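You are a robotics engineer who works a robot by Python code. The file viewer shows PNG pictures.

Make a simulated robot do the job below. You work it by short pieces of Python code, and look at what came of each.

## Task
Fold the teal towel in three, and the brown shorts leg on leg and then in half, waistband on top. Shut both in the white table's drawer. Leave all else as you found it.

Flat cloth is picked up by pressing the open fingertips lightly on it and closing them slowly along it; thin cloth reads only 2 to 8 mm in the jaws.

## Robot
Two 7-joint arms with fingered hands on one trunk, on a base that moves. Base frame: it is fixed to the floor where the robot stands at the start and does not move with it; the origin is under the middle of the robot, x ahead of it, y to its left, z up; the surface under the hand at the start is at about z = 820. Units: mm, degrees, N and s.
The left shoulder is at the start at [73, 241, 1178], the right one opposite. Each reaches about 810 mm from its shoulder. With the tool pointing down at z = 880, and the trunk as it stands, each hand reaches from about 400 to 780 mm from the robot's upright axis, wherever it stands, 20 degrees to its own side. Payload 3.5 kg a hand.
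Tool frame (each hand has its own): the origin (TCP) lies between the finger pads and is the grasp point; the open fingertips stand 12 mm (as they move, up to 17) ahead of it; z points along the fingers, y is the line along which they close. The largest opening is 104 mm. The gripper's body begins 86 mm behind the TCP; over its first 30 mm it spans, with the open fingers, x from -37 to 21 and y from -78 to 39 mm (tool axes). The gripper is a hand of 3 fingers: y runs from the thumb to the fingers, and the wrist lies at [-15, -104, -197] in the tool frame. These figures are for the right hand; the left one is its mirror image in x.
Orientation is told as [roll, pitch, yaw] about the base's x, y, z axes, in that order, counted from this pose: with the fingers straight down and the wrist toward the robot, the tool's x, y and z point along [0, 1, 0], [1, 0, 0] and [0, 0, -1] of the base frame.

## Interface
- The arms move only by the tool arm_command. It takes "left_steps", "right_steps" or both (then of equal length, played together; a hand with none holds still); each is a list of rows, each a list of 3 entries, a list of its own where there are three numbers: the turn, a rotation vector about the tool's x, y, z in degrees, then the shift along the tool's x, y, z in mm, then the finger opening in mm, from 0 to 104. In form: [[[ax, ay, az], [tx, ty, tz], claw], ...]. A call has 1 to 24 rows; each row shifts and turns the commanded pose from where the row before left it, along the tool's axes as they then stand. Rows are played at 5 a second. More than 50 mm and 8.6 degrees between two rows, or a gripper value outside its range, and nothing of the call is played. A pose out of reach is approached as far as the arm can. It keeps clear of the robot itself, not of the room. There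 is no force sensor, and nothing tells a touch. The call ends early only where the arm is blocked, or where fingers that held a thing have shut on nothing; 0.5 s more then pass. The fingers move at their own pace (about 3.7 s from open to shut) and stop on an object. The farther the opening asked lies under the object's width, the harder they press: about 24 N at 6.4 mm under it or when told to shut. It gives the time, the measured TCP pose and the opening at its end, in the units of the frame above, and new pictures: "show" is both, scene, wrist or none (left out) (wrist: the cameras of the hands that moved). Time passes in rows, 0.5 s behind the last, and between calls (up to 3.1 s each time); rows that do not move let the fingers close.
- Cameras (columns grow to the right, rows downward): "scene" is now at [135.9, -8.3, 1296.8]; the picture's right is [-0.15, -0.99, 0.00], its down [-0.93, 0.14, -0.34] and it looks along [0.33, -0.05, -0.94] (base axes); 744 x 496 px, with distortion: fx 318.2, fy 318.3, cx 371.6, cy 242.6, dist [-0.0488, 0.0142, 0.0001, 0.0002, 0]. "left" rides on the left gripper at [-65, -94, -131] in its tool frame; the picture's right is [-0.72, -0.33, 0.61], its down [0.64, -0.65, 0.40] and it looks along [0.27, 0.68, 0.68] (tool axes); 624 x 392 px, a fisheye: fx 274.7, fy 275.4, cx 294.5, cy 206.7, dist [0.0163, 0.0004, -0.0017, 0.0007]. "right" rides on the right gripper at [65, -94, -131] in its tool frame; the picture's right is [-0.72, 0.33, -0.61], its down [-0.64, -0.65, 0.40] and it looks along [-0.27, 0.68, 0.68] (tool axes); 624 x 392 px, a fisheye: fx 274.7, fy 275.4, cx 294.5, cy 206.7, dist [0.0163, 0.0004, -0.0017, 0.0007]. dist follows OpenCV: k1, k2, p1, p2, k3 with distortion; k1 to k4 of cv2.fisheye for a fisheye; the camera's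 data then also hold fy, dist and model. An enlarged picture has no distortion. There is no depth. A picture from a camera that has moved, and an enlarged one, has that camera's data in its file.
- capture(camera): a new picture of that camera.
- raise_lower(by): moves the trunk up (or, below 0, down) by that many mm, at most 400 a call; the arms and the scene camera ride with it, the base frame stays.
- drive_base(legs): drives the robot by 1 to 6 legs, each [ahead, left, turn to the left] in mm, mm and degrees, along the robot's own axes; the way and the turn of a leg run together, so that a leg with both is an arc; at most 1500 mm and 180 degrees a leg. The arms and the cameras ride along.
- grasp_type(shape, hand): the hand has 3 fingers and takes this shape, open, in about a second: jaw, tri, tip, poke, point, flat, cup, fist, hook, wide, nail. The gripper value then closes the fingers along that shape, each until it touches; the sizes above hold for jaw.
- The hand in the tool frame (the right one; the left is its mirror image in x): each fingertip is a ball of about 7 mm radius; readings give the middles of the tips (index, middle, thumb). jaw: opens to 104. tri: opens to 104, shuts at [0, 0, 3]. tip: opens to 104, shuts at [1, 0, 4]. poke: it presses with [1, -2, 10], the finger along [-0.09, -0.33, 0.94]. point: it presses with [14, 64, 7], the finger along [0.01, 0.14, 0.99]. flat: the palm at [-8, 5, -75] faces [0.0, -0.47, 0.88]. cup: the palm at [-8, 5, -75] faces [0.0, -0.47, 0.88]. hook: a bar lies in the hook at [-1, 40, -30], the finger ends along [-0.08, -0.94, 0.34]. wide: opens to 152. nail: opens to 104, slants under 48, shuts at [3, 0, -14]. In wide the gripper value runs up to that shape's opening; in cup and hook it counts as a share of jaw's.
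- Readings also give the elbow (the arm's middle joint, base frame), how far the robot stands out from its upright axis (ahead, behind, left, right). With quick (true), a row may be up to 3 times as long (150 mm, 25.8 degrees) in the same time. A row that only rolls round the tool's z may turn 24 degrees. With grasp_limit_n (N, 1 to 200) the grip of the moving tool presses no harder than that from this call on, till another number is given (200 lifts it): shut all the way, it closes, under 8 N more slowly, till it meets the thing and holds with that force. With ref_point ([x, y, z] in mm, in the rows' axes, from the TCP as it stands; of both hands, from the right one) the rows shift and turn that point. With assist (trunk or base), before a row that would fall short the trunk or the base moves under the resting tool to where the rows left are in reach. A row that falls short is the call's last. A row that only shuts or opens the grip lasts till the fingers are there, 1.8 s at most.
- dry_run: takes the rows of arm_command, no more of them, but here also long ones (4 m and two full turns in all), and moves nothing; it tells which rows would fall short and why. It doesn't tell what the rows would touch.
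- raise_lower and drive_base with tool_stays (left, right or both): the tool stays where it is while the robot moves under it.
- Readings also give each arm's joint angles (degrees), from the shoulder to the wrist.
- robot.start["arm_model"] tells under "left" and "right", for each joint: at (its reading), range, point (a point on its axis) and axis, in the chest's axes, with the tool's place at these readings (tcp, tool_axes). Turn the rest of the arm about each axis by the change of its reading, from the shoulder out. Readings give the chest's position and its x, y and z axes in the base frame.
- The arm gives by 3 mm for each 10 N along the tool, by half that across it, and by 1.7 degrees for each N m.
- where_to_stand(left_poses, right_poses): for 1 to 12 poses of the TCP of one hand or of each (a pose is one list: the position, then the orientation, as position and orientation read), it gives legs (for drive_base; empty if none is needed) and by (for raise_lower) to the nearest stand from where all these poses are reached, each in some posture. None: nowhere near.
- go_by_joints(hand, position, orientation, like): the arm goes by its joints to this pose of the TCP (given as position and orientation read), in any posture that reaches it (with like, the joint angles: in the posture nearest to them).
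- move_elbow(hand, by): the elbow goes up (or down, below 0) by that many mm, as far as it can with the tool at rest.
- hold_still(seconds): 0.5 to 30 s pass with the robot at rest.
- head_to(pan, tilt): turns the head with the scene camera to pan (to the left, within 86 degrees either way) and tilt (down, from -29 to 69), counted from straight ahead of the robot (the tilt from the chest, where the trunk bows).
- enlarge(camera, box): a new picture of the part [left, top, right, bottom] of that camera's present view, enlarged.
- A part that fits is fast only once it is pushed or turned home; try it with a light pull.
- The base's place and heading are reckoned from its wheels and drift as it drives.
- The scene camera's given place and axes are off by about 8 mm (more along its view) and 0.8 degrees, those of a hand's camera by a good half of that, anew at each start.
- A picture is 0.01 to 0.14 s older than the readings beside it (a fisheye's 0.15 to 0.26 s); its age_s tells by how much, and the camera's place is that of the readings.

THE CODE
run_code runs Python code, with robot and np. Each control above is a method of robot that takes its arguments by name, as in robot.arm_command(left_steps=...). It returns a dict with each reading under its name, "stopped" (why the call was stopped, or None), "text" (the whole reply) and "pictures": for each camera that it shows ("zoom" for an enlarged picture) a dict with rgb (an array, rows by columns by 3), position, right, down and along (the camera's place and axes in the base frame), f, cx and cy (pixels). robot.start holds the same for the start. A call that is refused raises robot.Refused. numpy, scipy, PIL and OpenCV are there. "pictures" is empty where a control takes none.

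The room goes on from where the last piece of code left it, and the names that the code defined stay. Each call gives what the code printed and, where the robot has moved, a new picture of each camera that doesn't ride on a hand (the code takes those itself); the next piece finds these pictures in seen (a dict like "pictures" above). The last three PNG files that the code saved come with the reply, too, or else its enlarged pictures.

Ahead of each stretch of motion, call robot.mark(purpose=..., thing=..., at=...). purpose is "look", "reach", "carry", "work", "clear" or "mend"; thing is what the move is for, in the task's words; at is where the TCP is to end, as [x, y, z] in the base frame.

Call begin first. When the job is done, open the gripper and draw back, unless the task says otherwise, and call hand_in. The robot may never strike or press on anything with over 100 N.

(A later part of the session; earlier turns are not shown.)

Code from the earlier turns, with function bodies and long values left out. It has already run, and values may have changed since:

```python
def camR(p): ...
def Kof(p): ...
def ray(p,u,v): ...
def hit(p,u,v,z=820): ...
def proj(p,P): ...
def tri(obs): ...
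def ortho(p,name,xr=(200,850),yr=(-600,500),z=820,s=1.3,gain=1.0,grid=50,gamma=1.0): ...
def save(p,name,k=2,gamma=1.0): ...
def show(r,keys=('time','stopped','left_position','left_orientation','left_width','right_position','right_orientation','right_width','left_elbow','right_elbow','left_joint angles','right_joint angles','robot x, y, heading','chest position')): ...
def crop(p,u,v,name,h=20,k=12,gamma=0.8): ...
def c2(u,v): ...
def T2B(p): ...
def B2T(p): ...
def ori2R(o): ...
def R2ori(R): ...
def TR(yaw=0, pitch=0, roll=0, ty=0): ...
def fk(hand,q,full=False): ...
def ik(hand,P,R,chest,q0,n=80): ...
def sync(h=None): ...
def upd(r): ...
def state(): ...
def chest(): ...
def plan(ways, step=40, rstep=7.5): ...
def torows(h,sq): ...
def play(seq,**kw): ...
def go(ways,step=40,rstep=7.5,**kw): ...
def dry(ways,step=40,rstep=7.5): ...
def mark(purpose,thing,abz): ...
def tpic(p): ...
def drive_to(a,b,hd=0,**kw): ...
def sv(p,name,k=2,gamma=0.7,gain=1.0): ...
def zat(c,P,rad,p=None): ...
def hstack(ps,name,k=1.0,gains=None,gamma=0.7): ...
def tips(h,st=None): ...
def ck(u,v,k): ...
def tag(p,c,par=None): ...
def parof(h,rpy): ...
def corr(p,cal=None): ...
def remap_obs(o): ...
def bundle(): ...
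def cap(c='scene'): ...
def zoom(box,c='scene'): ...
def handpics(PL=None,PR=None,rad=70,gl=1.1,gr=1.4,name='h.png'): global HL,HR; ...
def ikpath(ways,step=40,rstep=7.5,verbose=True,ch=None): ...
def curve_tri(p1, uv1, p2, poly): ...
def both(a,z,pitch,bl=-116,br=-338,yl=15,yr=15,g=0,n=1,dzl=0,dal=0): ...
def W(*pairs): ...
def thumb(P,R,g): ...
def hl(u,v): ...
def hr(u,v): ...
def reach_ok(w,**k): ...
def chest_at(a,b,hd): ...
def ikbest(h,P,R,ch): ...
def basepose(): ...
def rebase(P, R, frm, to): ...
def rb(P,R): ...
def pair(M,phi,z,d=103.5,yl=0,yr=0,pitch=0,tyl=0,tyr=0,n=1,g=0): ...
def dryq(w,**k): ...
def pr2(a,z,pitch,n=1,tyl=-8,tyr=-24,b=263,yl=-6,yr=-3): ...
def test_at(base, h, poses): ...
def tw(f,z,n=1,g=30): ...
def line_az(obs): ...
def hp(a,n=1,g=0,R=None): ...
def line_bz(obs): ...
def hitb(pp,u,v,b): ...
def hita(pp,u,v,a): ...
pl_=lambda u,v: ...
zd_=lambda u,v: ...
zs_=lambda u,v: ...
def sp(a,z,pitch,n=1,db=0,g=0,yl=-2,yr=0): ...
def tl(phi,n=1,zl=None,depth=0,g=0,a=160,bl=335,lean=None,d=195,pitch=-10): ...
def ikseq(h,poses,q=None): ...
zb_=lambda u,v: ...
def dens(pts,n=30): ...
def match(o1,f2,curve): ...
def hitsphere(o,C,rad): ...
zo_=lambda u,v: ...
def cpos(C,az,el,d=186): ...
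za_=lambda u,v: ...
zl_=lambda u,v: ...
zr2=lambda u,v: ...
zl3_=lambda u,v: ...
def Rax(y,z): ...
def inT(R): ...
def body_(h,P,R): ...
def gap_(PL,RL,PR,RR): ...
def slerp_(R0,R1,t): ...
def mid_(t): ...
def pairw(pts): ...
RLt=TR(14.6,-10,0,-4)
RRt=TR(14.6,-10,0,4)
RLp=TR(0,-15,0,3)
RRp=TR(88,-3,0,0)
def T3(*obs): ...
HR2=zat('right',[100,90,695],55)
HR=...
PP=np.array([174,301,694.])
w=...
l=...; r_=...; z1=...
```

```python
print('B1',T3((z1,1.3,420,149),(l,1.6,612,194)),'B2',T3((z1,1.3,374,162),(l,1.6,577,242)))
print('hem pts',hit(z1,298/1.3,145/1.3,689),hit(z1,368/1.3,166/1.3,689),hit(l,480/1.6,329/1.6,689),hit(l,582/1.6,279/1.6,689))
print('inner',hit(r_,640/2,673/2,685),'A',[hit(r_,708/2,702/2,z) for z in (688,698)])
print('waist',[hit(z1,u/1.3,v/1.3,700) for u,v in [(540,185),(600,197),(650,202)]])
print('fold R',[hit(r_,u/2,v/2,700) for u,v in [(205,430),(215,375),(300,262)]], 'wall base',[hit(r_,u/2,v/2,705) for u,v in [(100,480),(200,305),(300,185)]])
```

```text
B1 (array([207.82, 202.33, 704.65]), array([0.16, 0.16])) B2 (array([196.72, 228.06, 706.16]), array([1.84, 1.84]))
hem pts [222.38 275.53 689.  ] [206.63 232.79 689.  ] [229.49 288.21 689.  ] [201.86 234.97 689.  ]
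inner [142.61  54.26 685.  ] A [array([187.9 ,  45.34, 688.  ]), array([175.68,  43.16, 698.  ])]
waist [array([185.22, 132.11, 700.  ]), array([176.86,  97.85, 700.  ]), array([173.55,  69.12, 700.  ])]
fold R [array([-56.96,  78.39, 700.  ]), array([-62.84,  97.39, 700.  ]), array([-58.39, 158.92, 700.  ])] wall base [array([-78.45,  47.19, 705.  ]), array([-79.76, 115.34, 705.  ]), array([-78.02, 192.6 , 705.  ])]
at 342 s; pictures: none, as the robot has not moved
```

```python
RRq=TR(71,-3)
w={'right':[(np.array([38,81,730.]),RRq,0,2),(np.array([35,80,706.]),RRq,0,3),(np.array([33,76,707.]),RRq,34,6),(np.array([38,78,732.]),RRq,34,3)]}
if reach_ok(w):
    mark('mend','brown shorts',w['right'][-1][0])
    go(w); state()
    s=cap('scene'); l=cap('left'); r_=cap('right')
    z1=zoom([300,215,520,370],'scene'); sv(z1,'z1.png',1.3,0.6)
    sv(l,'l.png',1.6,0.7); sv(r_,'r.png',2,0.55)
```

```text
14 rows: every row is in reach
right fingertips at the last pose, as now bent (base frame): [[63.0, 70.0, 729.0], [77.0, 57.0, 729.0], [61.0, 57.0, 732.0]]
t 346.3 stopped None
left abz [175.7  299.88 695.2 ] rpy [  2.9 -14.9  -0. ] w 0.0 | cmd [174. 301. 694.] 0.0 | q [68.3, 4.1, -109.7, 57.2, 8.4, -52.9, 102.4] elb [-103.92  496.75 1018.  ]
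right abz [ 39.71  77.37 731.4 ] rpy [-0.1 -2.9 71.2] w 34.3 | cmd [ 38.  78. 732.] 34.0 | q [71.5, 48.8, -100.9, 88.2, 107.1, -26.3, -52.5] elb [-163.46 -188.07 1074.  ]
base [-436.03  259.15] 0.6000000000000014 chest [-379.11  259.58 1181.7 ] [0.9257, -0.3483, -0.1477] trunk [-276.0, 478.0]
at 346 s; pictures: scene, z1.png, l.png, r.png
```

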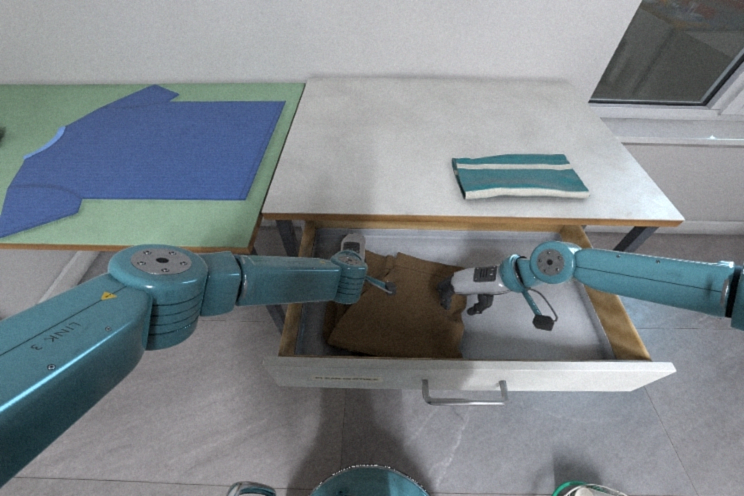

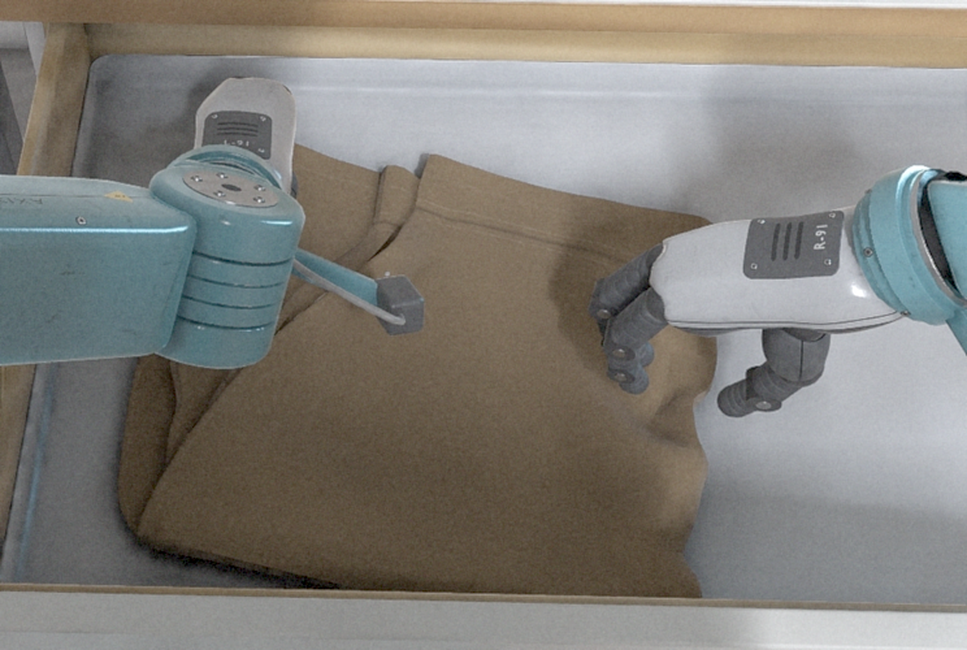

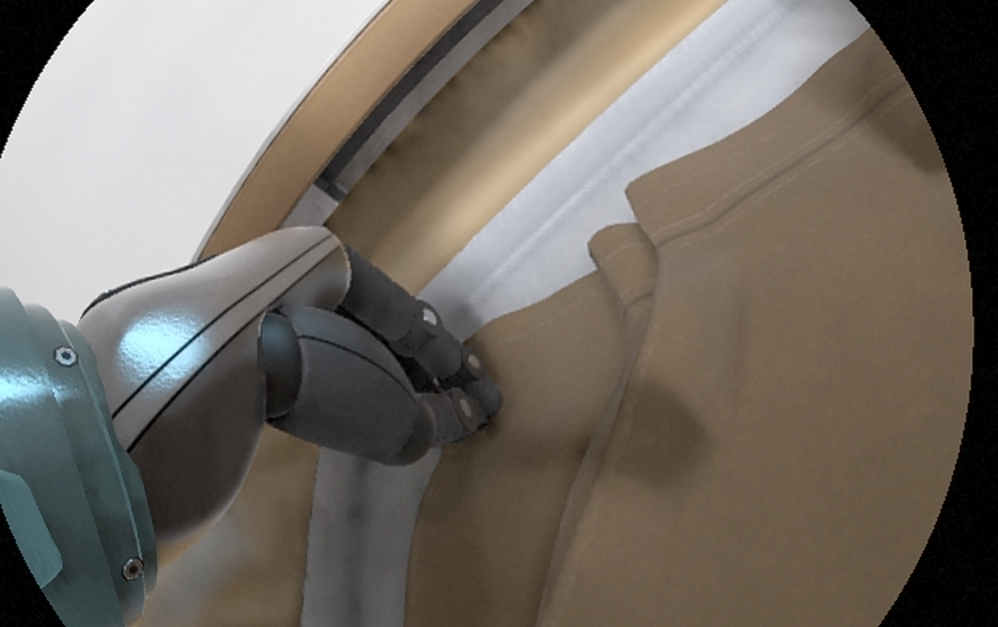

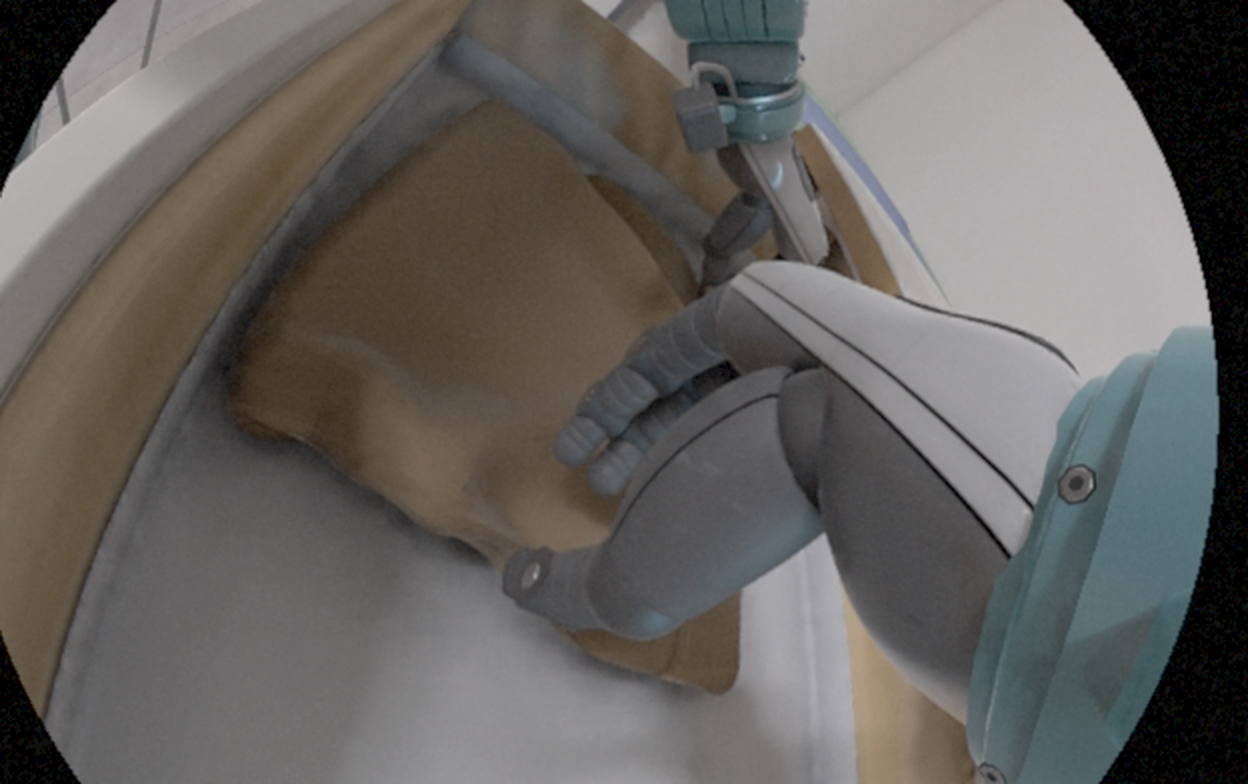

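```python
RRq2=TR(74,0)
PP=np.array([174,301,691.5])
w={'left':[(np.array([174,301,694.]),RLp,0,3),(np.array([174,301,694.]),RLp,0,2),(PP,RLp,0,3)],
   'right':[(np.array([100,110,730.]),RRq2,34,3),(np.array([112,118,712.]),RRq2,34,2),(np.array([112,118,698.]),RRq2,34,3)]}
if reach_ok(w):
    mark('mend','brown shorts',w['right'][-1][0])
    go(w); state(); print(tips('left'),tips('right'))
    HR=zat('right',[112,110,695],70); HL=zat('left',[174,301,690],50)
    sv(HR,'hr.png',1.3,0.55); sv(HL,'hl.png',1.0,0.6)
```

```text
8 rows: every row is in reach
left fingertips at the last pose, as now bent (base frame): [[271.0, 210.0, 690.0], [278.0, 227.0, 691.0], [272.0, 218.0, 693.0]]
right fingertips at the last pose, as now bent (base frame): [[157.0, 91.0, 694.0], [171.0, 82.0, 694.0], [133.0, 49.0, 695.0]]
t 348.4 stopped None
left abz [175.74 300.33 692.8 ] rpy [  2.9 -15.    0. ] w 0.0 | cmd [174.  301.  691.5] 0.0 | q [67.9, 3.9, -109.7, 56.4, 8.1, -52.4, 102.6] elb [-105.43  495.1  1017.  ]
right abz [113.58 117.94 699.4 ] rpy [-0.1  0.2 74. ] w 34.7 | cmd [112. 118. 698.] 34.0 | q [67.8, 28.2, -92.1, 57.0, 113.4, -38.6, -66.2] elb [-117.23  -96.42 1035.  ]
base [-436.03  259.15] 0.6000000000000014 chest [-379.55  259.63 1181.8 ] [0.9257, -0.3484, -0.1472] trunk [-276.0, 478.0]
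[[178.23 293.9  689.71]
 [178.34 311.27 690.85]
 [176.2  301.91 693.42]] [[114.06 141.71 696.01]
 [131.24 138.14 695.74]
 [106.28  93.91 696.29]]
at 348 s; pictures: scene, hr.png, hl.png
```

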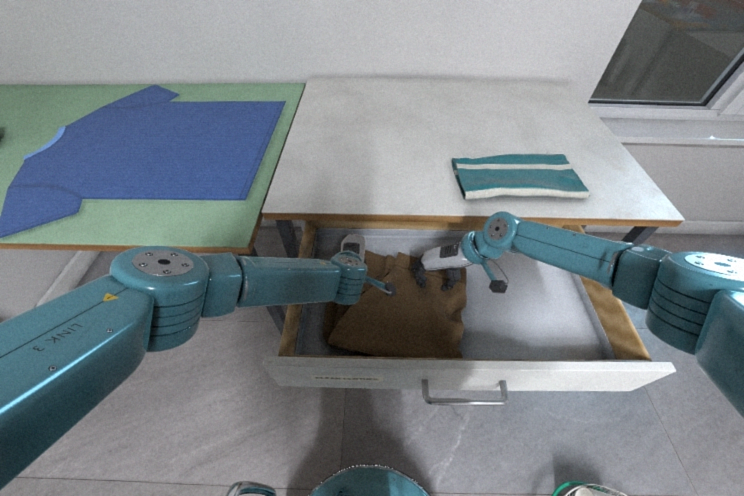

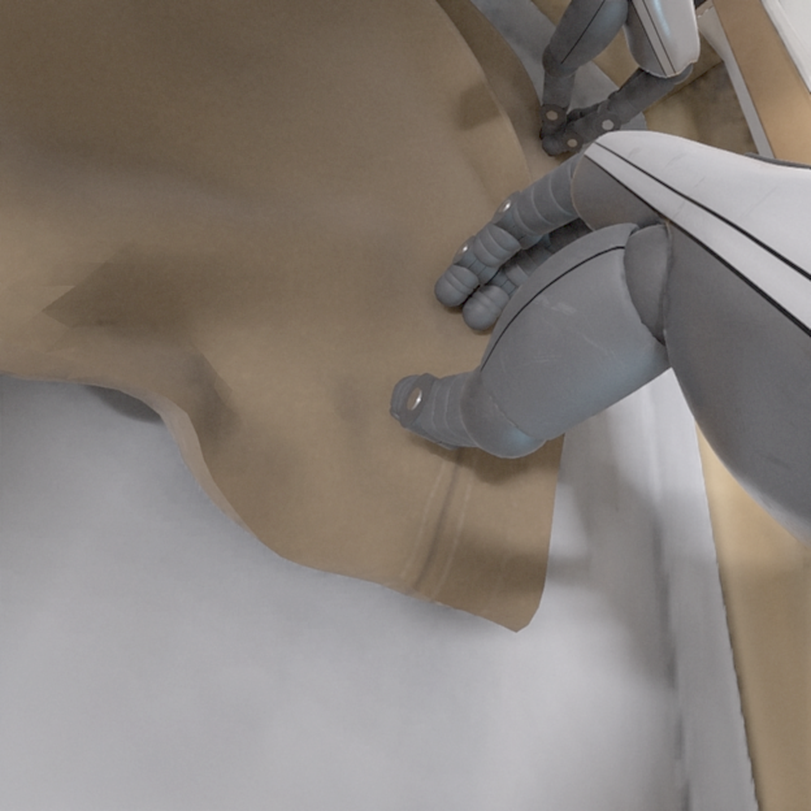

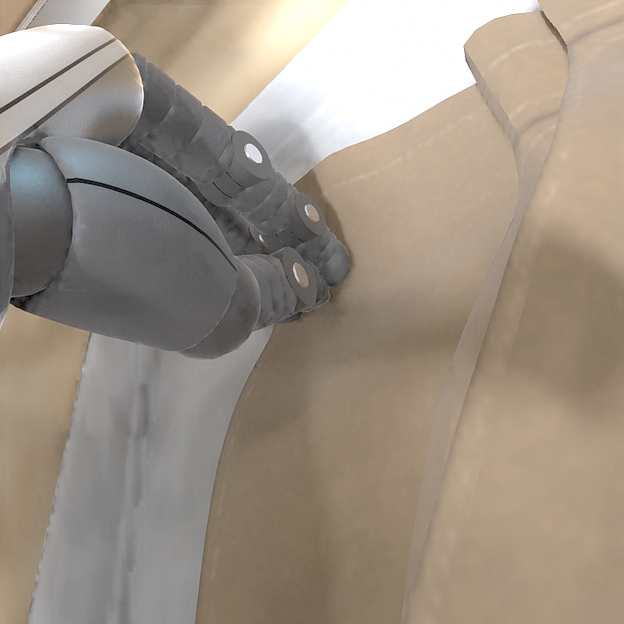

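```python
F_=np.array([-28,350.])
def rotp(P,t):
    th=np.radians(13*t); c,s_=np.cos(th),np.sin(th); d=np.array(P[:2])-F_
    return np.array([F_[0]+c*d[0]-s_*d[1]-5*t,F_[1]+s_*d[0]+c*d[1]+14*t,P[2]])
L0=[174,301,689.5]; R0=[112,118,698.]
w={'left':[(np.array(L0),RLp,0,1)]+[(rotp(L0,t),TR(13*t,-15,0,3),0,n) for t,n in ((.1,2),(.5,4),(.9,4),(1,2))],
   'right':[(np.array(R0),RRq2,34,1)]+[(rotp(R0,t),TR(74+13*t,0),34,n) for t,n in ((.1,2),(.5,4),(.9,4),(1,2))]}
print(w['left'][-1][0],w['right'][-1][0],gap_(w['left'][-1][0],w['left'][-1][1],w['right'][-1][0],w['right'][-1][1]))
if reach_ok(w):
    mark('mend','brown shorts',w['right'][-1][0])
    go(w); state()
    s=cap('scene'); l=cap('left'); r_=cap('right')
    z1=zoom([300,215,520,370],'scene'); sv(z1,'z1.png',1.3,0.6)
    sv(l,'l.png',1.6,0.7); sv(r_,'r.png',2,0.55)
```

```text
[174.85 361.7  689.5 ] [155.6  169.44 698.  ] (np.float64(69.6), 0, 4)
13 rows: right hand would fall short: row 10, 11, 12, 13 (row 10: the arm is stretched; short by 3.0 mm and 1.0 degrees; the last pose is in reach with the trunk moved by -100.0 mm; with assist the robot looks for a place from which the rows are in reach)
left fingertips at the last pose, as now bent (base frame): [[296.0, 266.0, 688.0], [298.0, 284.0, 689.0], [295.0, 274.0, 691.0]]
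right fingertips at the last pose, as now bent (base frame): [[211.0, 125.0, 694.0], [227.0, 118.0, 693.0], [197.0, 79.0, 695.0]]
at 348 s; pictures: scene
```

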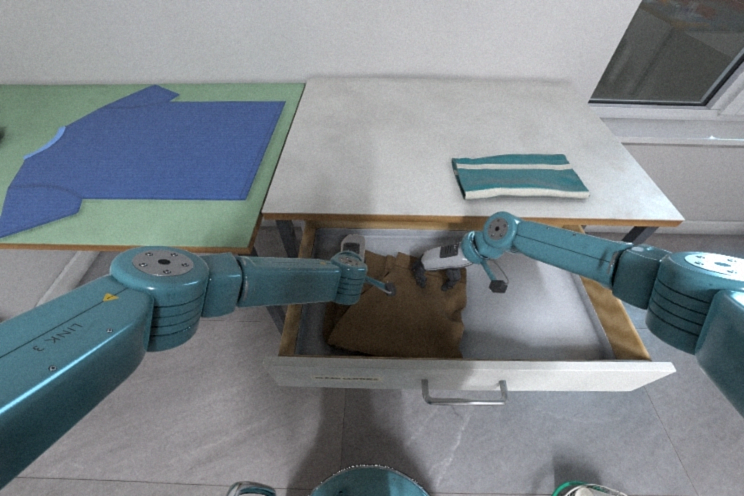

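```python
w['right']=[(np.array(R0),RRq2,34,1)]+[(rotp(R0,t),TR(74+12*t,0,0,-9*t),34,n) for t,n in ((.1,2),(.5,4),(.9,4),(1,2))]
if reach_ok(w):
    mark('mend','brown shorts',w['right'][-1][0])
    go(w); state()
    s=cap('scene'); l=cap('left'); r_=cap('right')
    z1=zoom([300,215,520,370],'scene'); sv(z1,'z1.png',1.3,0.6)
    sv(l,'l.png',1.6,0.7); sv(r_,'r.png',2,0.55)
```

```text
13 rows: every row is in reach
left fingertips at the last pose, as now bent (base frame): [[296.0, 266.0, 688.0], [298.0, 284.0, 689.0], [295.0, 274.0, 691.0]]
right fingertips at the last pose, as now bent (base frame): [[212.0, 125.0, 694.0], [227.0, 118.0, 695.0], [197.0, 79.0, 695.0]]
t 351.4 stopped None
left abz [176.14 360.68 692.  ] rpy [  2.9 -15.   13.1] w 0.0 | cmd [174.85 361.7  689.5 ] 0.0 | q [67.4, 8.4, -107.6, 59.4, 9.8, -61.3, 107.5] elb [-106.78  518.15 1015.  ]
right abz [156.96 169.29 699.6 ] rpy [-9.  -0.1 86.2] w 31.6 | cmd [155.6  169.44 698.  ] 34.0 | q [67.4, 12.9, -85.5, 36.0, 114.2, -44.7, -87.8] elb [ -98.88  -18.67 1025.  ]
base [-436.03  259.15] 0.6000000000000014 chest [-379.7   259.46 1181.4 ] [0.9257, -0.3483, -0.1473] trunk [-276.0, 478.0]
at 351 s; pictures: scene, z1.png, l.png, r.png
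```

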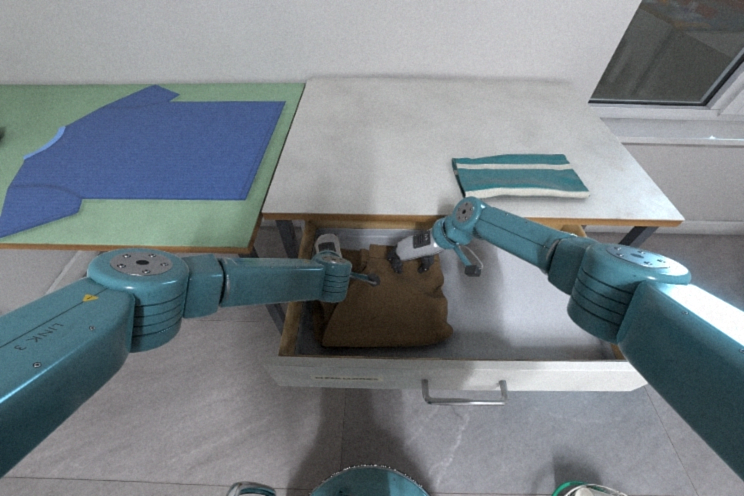

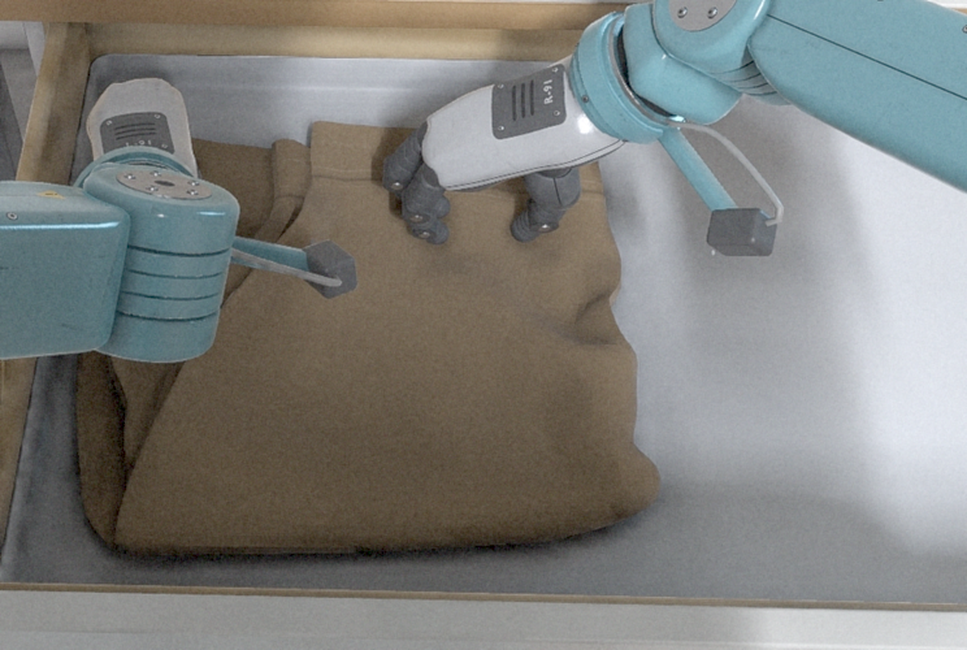

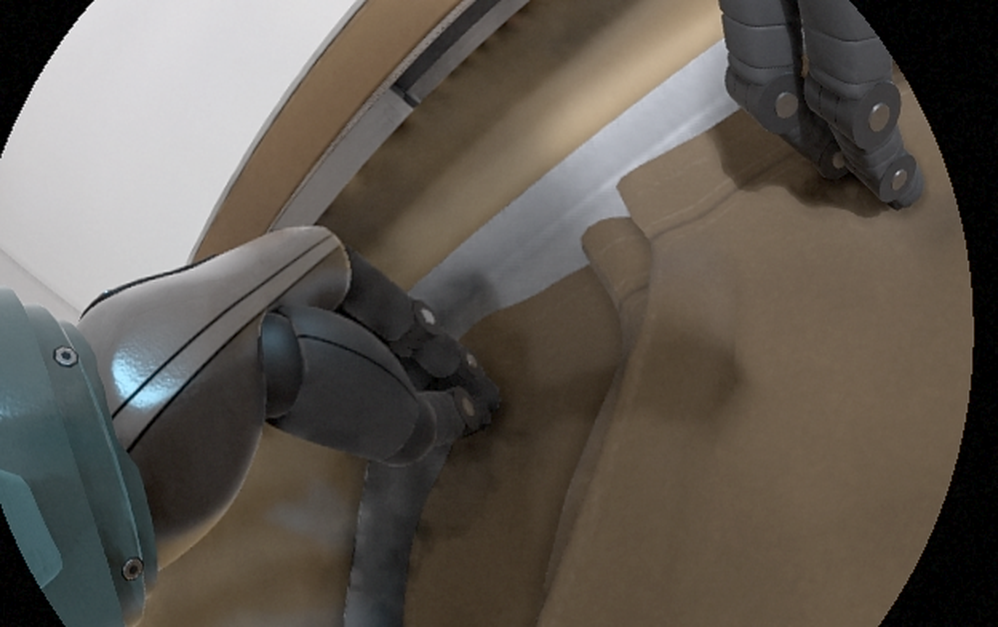

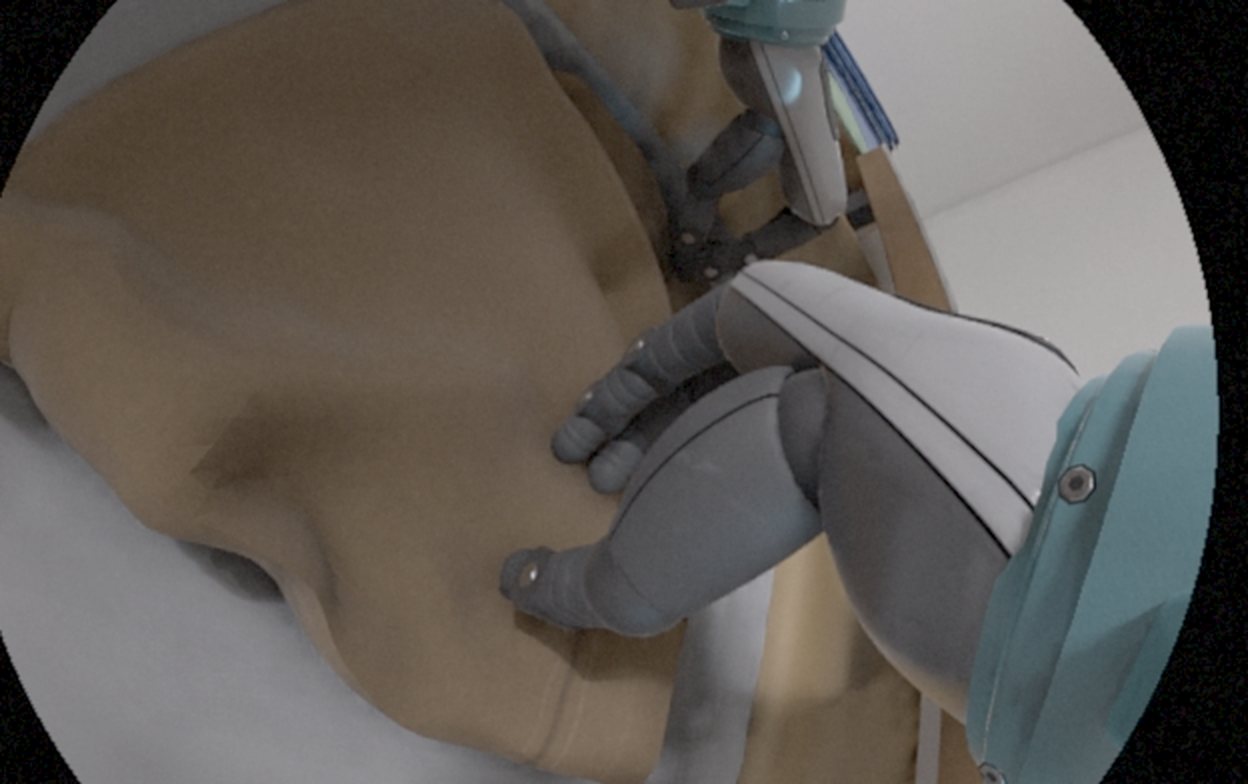

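```python
RL_=TR(13,-15,0,3); RR_=TR(86,0,0,-9)
w={'left':[(np.array([172,358,715.]),RL_,0,2),(np.array([162,335,800.]),slerp_(RL_,RLt,.4),16,3),(np.array([165,310,870.]),slerp_(RL_,RLt,.8),32,3),(np.array([195,298,905.]),RLt,42,3)],
   'right':[(np.array([152,167,725.]),RR_,34,2),(np.array([140,145,810.]),slerp_(RR_,RRt,.3),38,3),(np.array([165,122,880.]),slerp_(RR_,RRt,.65),42,3),(np.array([240,114,905.]),RRt,42,3)]}
if reach_ok(w):
    mark('clear','brown shorts',w['left'][-1][0])
    go(w); state()
    s=cap('scene')
    z1=zoom([300,215,490,370],'scene'); sv(z1,'z1.png',1.3,0.6)
    ortho(z1,'o1.png',(-100,280),(40,430),695,2.4,1.2,50,0.7)
    z2=zoom([430,215,640,370],'scene'); ortho(z2,'o2.png',(-100,290),(-270,120),681,2.0,1.0,50,0.8)
```

```text
13 rows: every row is in reach
left fingertips at the last pose, as now bent (base frame): [[294.0, 200.0, 903.0], [293.0, 214.0, 903.0], [290.0, 206.0, 905.0]]
right fingertips at the last pose, as now bent (base frame): [[292.0, 24.0, 905.0], [290.0, 7.0, 904.0], [242.0, 23.0, 896.0]]
t 354.5 stopped None
left abz [196.99 296.6  905.9 ] rpy [ -4.1 -10.1  14.5] w 39.8 | cmd [195. 298. 905.] 42.0 | q [88.0, 12.3, -94.1, 81.2, 33.0, -77.1, 94.1] elb [ -66.2   538.01 1122.  ]
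right abz [241.54 114.14 904.4 ] rpy [  4.  -10.1  14.7] w 41.5 | cmd [240. 114. 905.] 42.0 | q [92.9, 33.6, -100.4, 78.5, 54.3, -36.8, 52.5] elb [ -92.34 -122.21 1148.  ]
base [-436.03  259.15] 0.6000000000000014 chest [-379.29  259.51 1182.  ] [0.9257, -0.3483, -0.1474] trunk [-276.0, 478.0]
at 354 s; pictures: scene, z1.png, o1.png, o2.png
```

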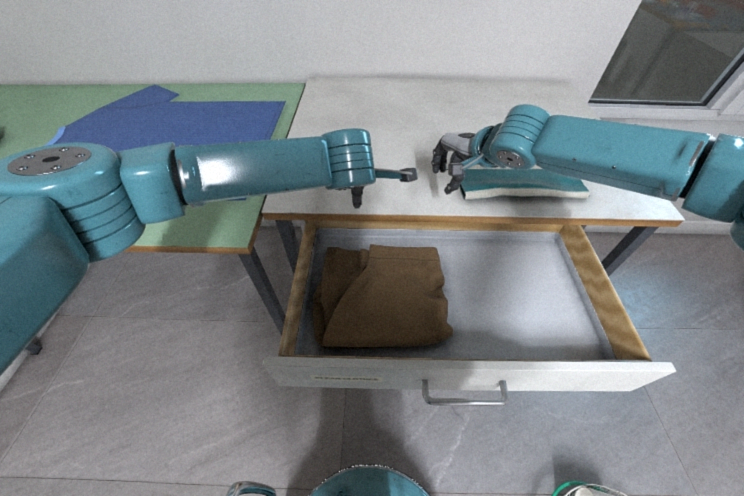

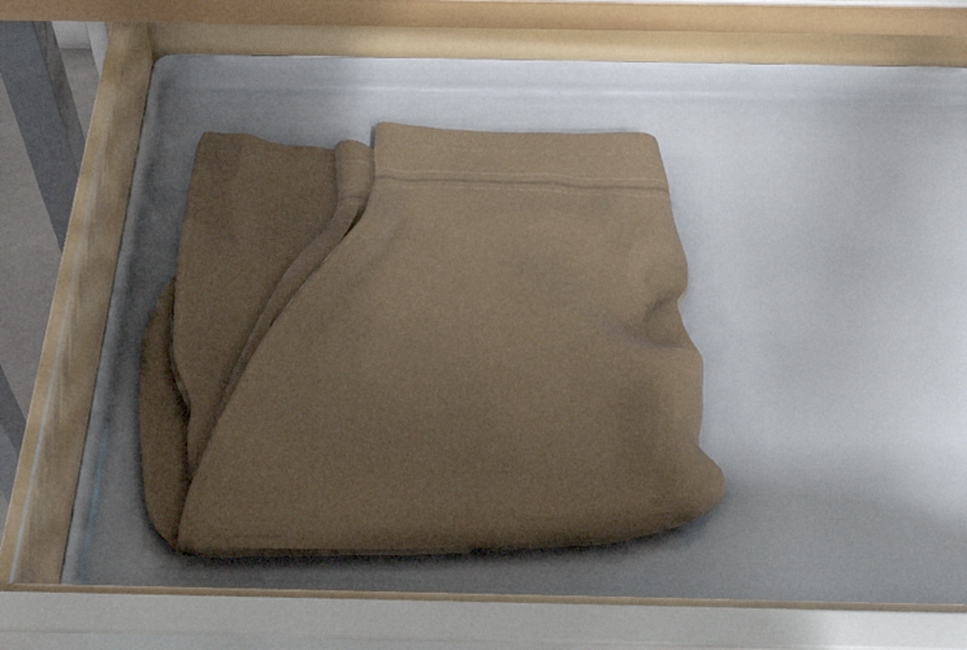

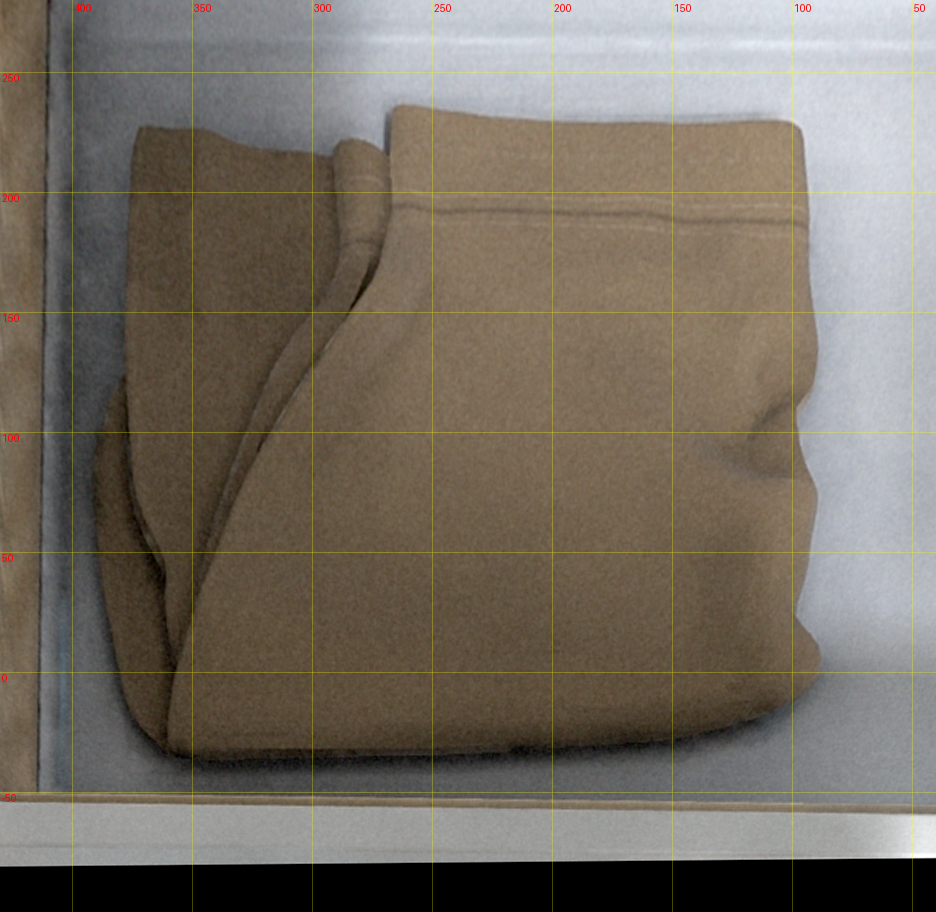

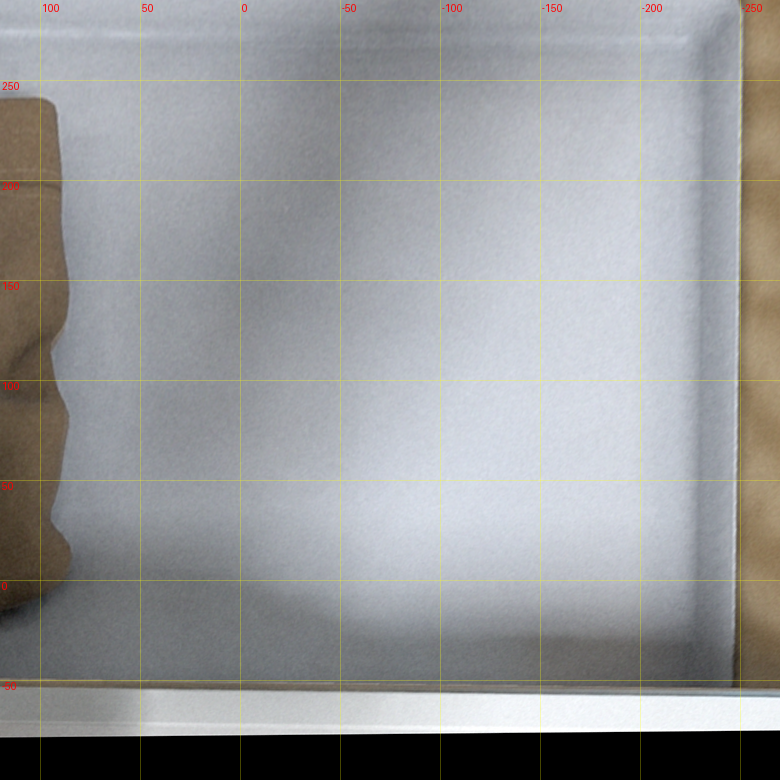

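```python
zsh1=z1
mark('reach','teal towel',[250,-198,905])
drive_to(-375,115,-14); state()
s=cap('scene'); l=cap('left'); r_=cap('right')
sv(s,'s.png',1.5,0.8); sv(l,'l.png',2,0.8); sv(r_,'r.png',2,0.7)
```

```text
t 356.3 stopped None
left abz [245.03 -13.27 905.7 ] rpy [ -4.1 -10.2  -0.4] w 40.1 | cmd [245.03 -13.27 905.7 ] 42.0 | q [88.0, 12.3, -94.1, 81.3, 32.9, -77.2, 94.2] elb [  53.6   287.29 1122.  ]
right abz [ 241.36 -201.27  904.8 ] rpy [  4.  -10.1  -0.3] w 41.5 | cmd [ 241.36 -201.27  904.8 ] 42.0 | q [92.9, 33.5, -100.4, 78.4, 54.5, -36.8, 52.4] elb [-142.24 -343.81 1148.  ]
base [-372.76  111.63] -14.799999999999997 chest [-321.25   99.37 1182.  ] [0.8044, -0.5755, -0.1472] trunk [-276.0, 478.0]
at 356 s; pictures: scene, s.png, l.png, r.png
```

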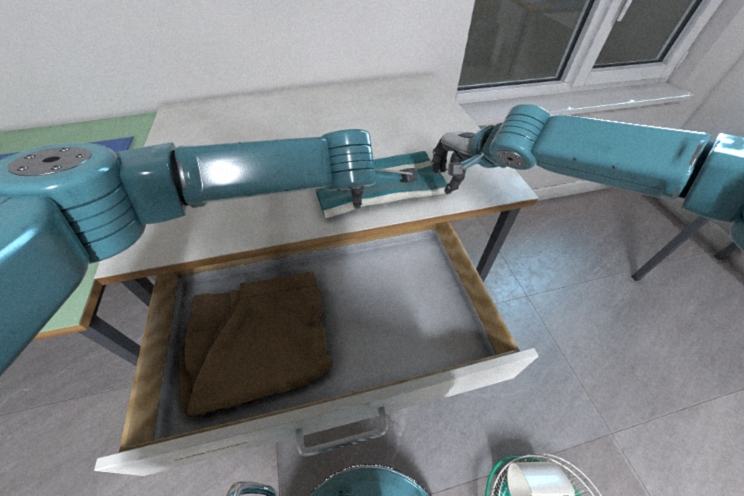

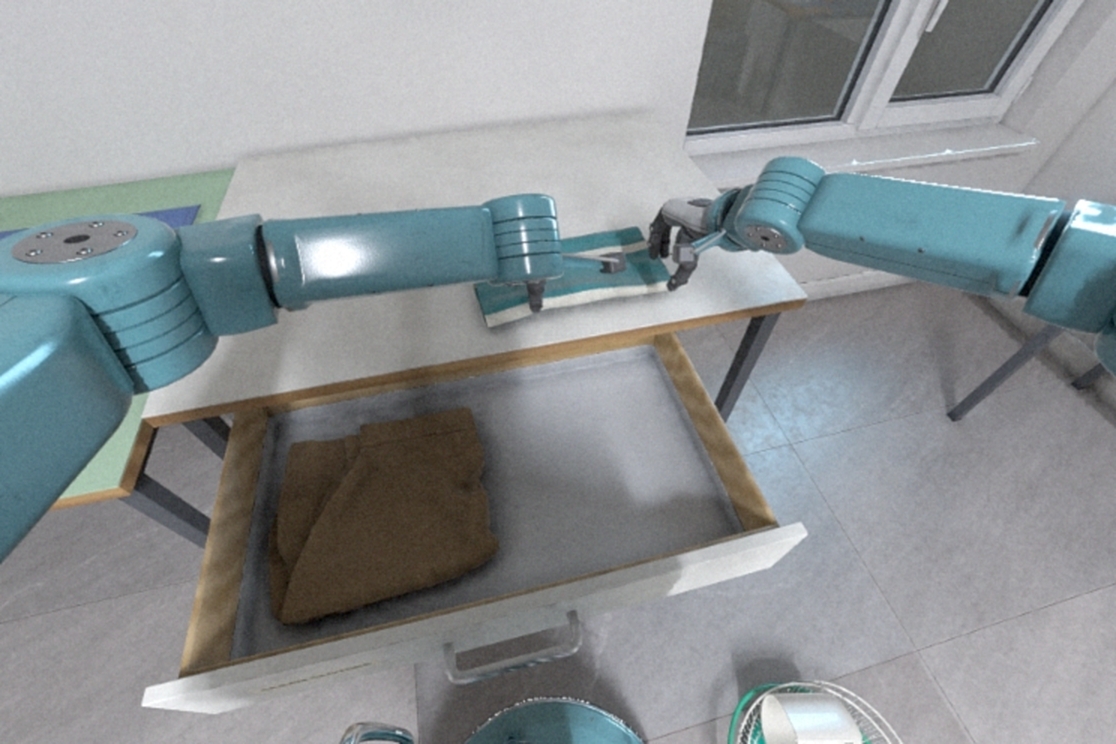

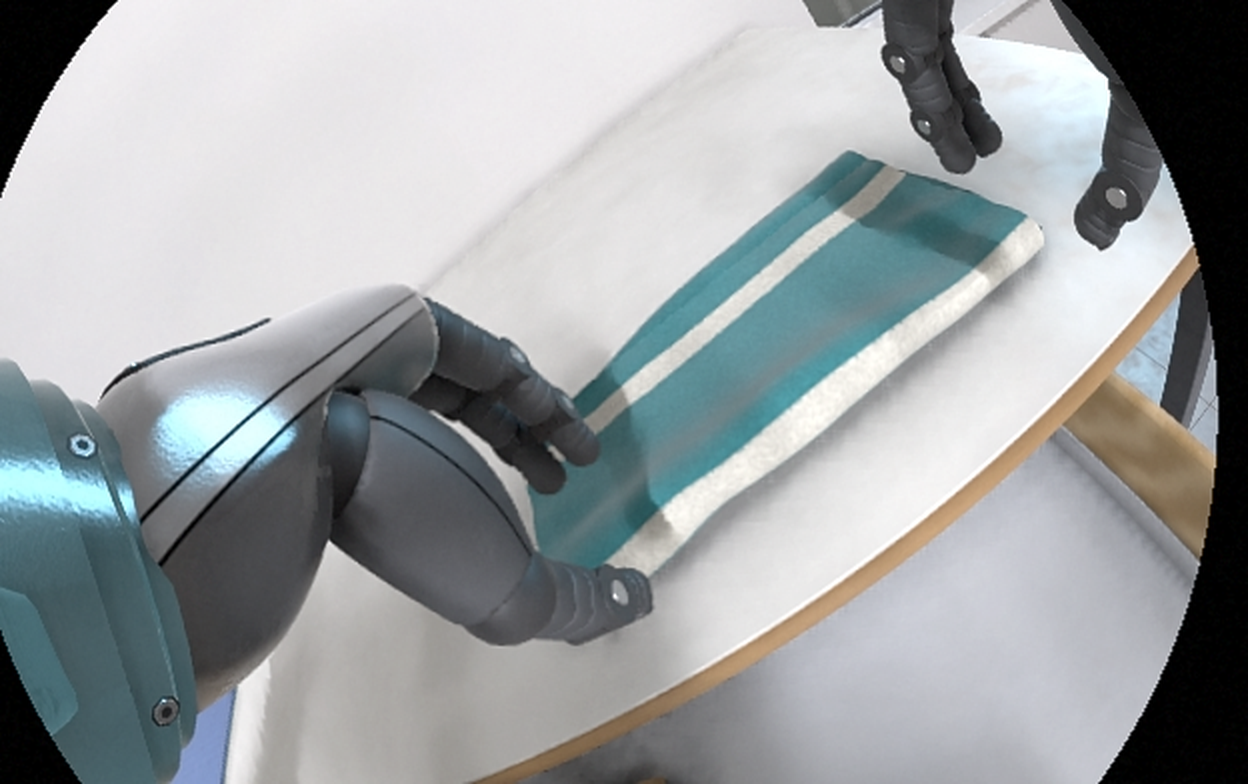

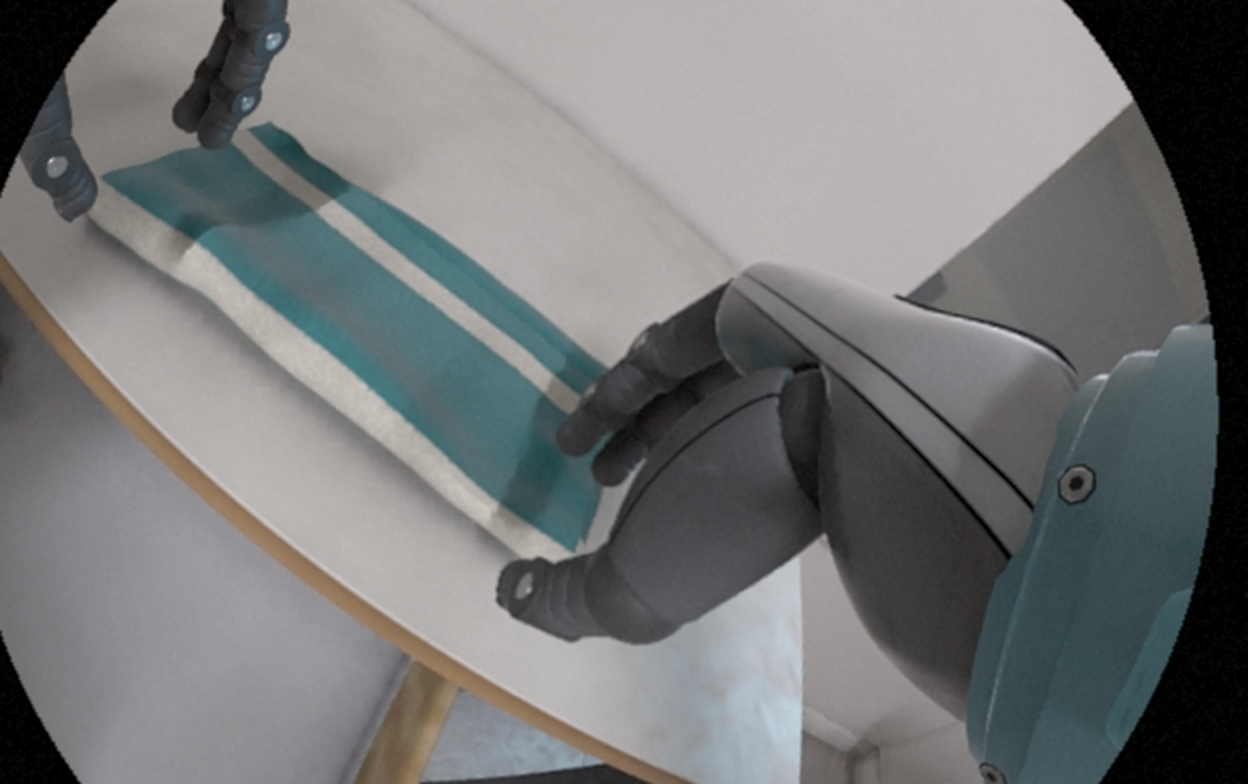

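```python
zt1=zoom([300,135,470,230],'scene'); sv(zt1,'z1.png',1.4,0.8)
ortho(l,'o1.png',(200,480),(-290,90),835,2.2,1.0,50,0.9)
zd1=zoom([290,210,550,410],'scene'); ortho(zd1,'o2.png',(-100,290),(-270,140),683,2.0,1.0,50,0.7)
print('R near corner top',T3((l,2,1028,216),(r_,2,577,552)))
print('edge',[hit(l,u/2,v/2,821) for u,v in [(1180,262),(1000,462),(700,668)]],[hit(r_,u/2,v/2,821) for u,v in [(100,385),(300,572),(600,738)]])
```

```text
R near corner top (array([ 288.51, -244.26,  835.83]), array([0.59, 0.59]))
edge [array([ 217.21, -277.68,  821.  ]), array([ 216.41, -140.21,  821.  ]), array([221.91,   2.01, 821.  ])] [array([213.28, -36.81, 821.  ]), array([ 210.45, -146.69,  821.  ]), array([ 216.96, -292.16,  821.  ])]
at 356 s; pictures: z1.png, o1.png, o2.png
```

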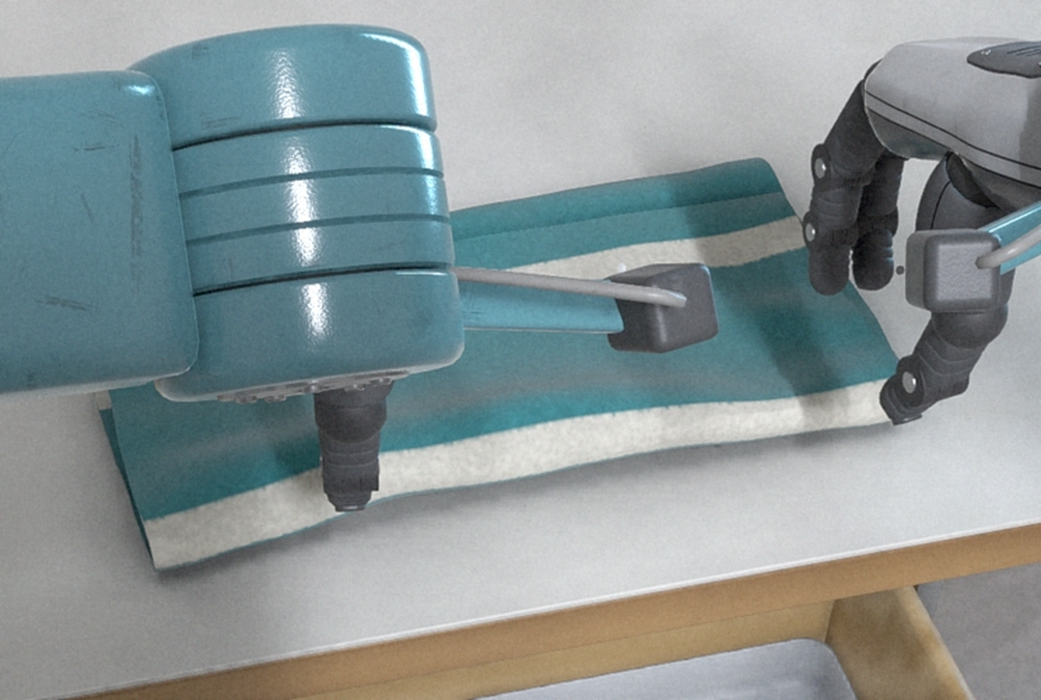

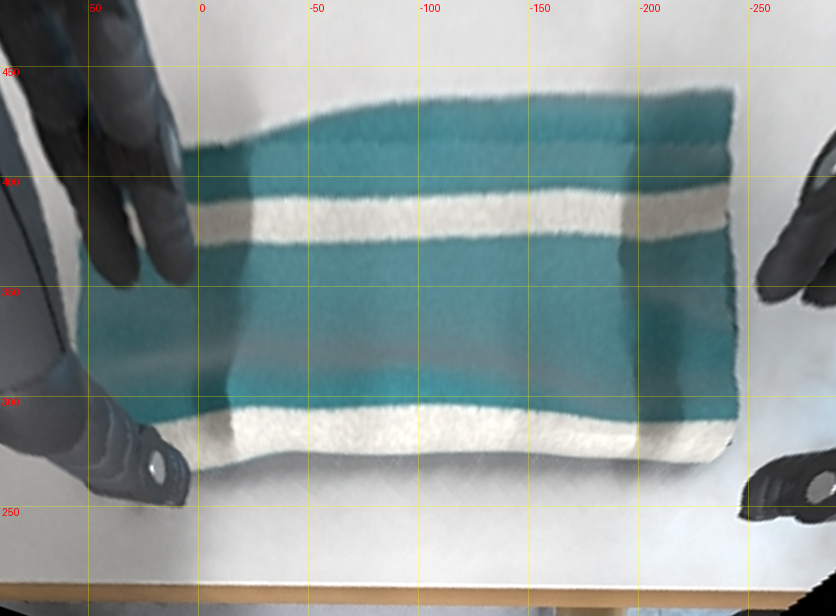

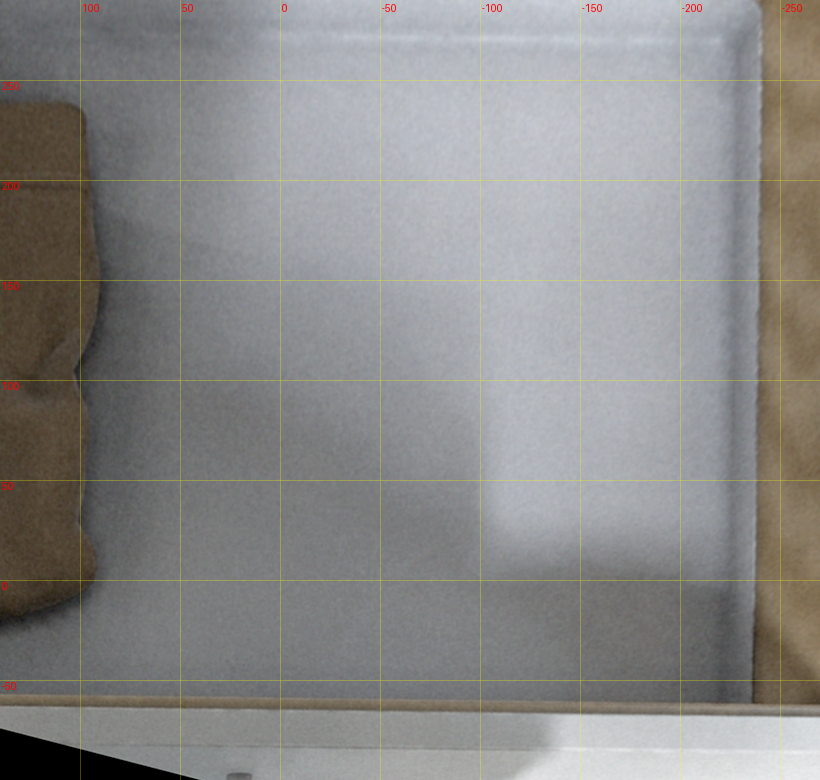

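```python
RLw=TR(0,-6,0,-2); RRw=TR(0,-6,0,2)
PLw=np.array([282,0,833.5]); PRw=np.array([284,-190,833.5])
w={'left':[(PLw+[-4,-2,32],RLw,42,3),(PLw,RLw,42,4)],'right':[(PRw+[-4,-2,32],RRw,42,3),(PRw,RRw,42,4)]}
if reach_ok(w):
    mark('reach','teal towel',PRw)
    go(w); state(); print(tips('left'),tips('right'))
    HL=zat('left',PLw,70); HR=zat('right',PRw,70)
    sv(HL,'hl.png',1.1,0.9); sv(HR,'hr.png',1.1,0.7)
```

```text
7 rows: every row is in reach
left fingertips at the last pose, as now bent (base frame): [[287.0, -117.0, 833.0], [293.0, -101.0, 832.0], [236.0, -91.0, 828.0]]
right fingertips at the last pose, as now bent (base frame): [[226.0, -284.0, 832.0], [220.0, -299.0, 832.0], [170.0, -269.0, 827.0]]
t 358.2 stopped None
left abz [282.06  -1.2  836.9 ] rpy [-2.3 -6.2 -0.3] w 40.1 | cmd [282.   -0.  833.5] 42.0 | q [81.7, 8.1, -94.1, 62.2, 33.7, -65.2, 86.2] elb [  42.18  266.84 1090.  ]
right abz [ 284.35 -190.77  836.2 ] rpy [ 2.  -6.4  0. ] w 41.8 | cmd [ 284.  -190.   833.5] 42.0 | q [85.6, 17.1, -100.1, 49.6, 67.1, -31.2, 34.5] elb [ -99.26 -271.61 1108.  ]
base [-372.62  111.25] -14.799999999999997 chest [-321.98   98.77 1182.2 ] [0.8044, -0.5757, -0.1464] trunk [-276.0, 478.0]
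[[309.76  -7.39 836.33]
 [308.49   8.78 834.83]
 [253.21  -1.45 831.16]] [[ 311.29 -183.74  835.54]
 [ 310.97 -201.48  836.59]
 [ 255.59 -190.76  829.75]]
at 358 s; pictures: scene, hl.png, hr.png
```

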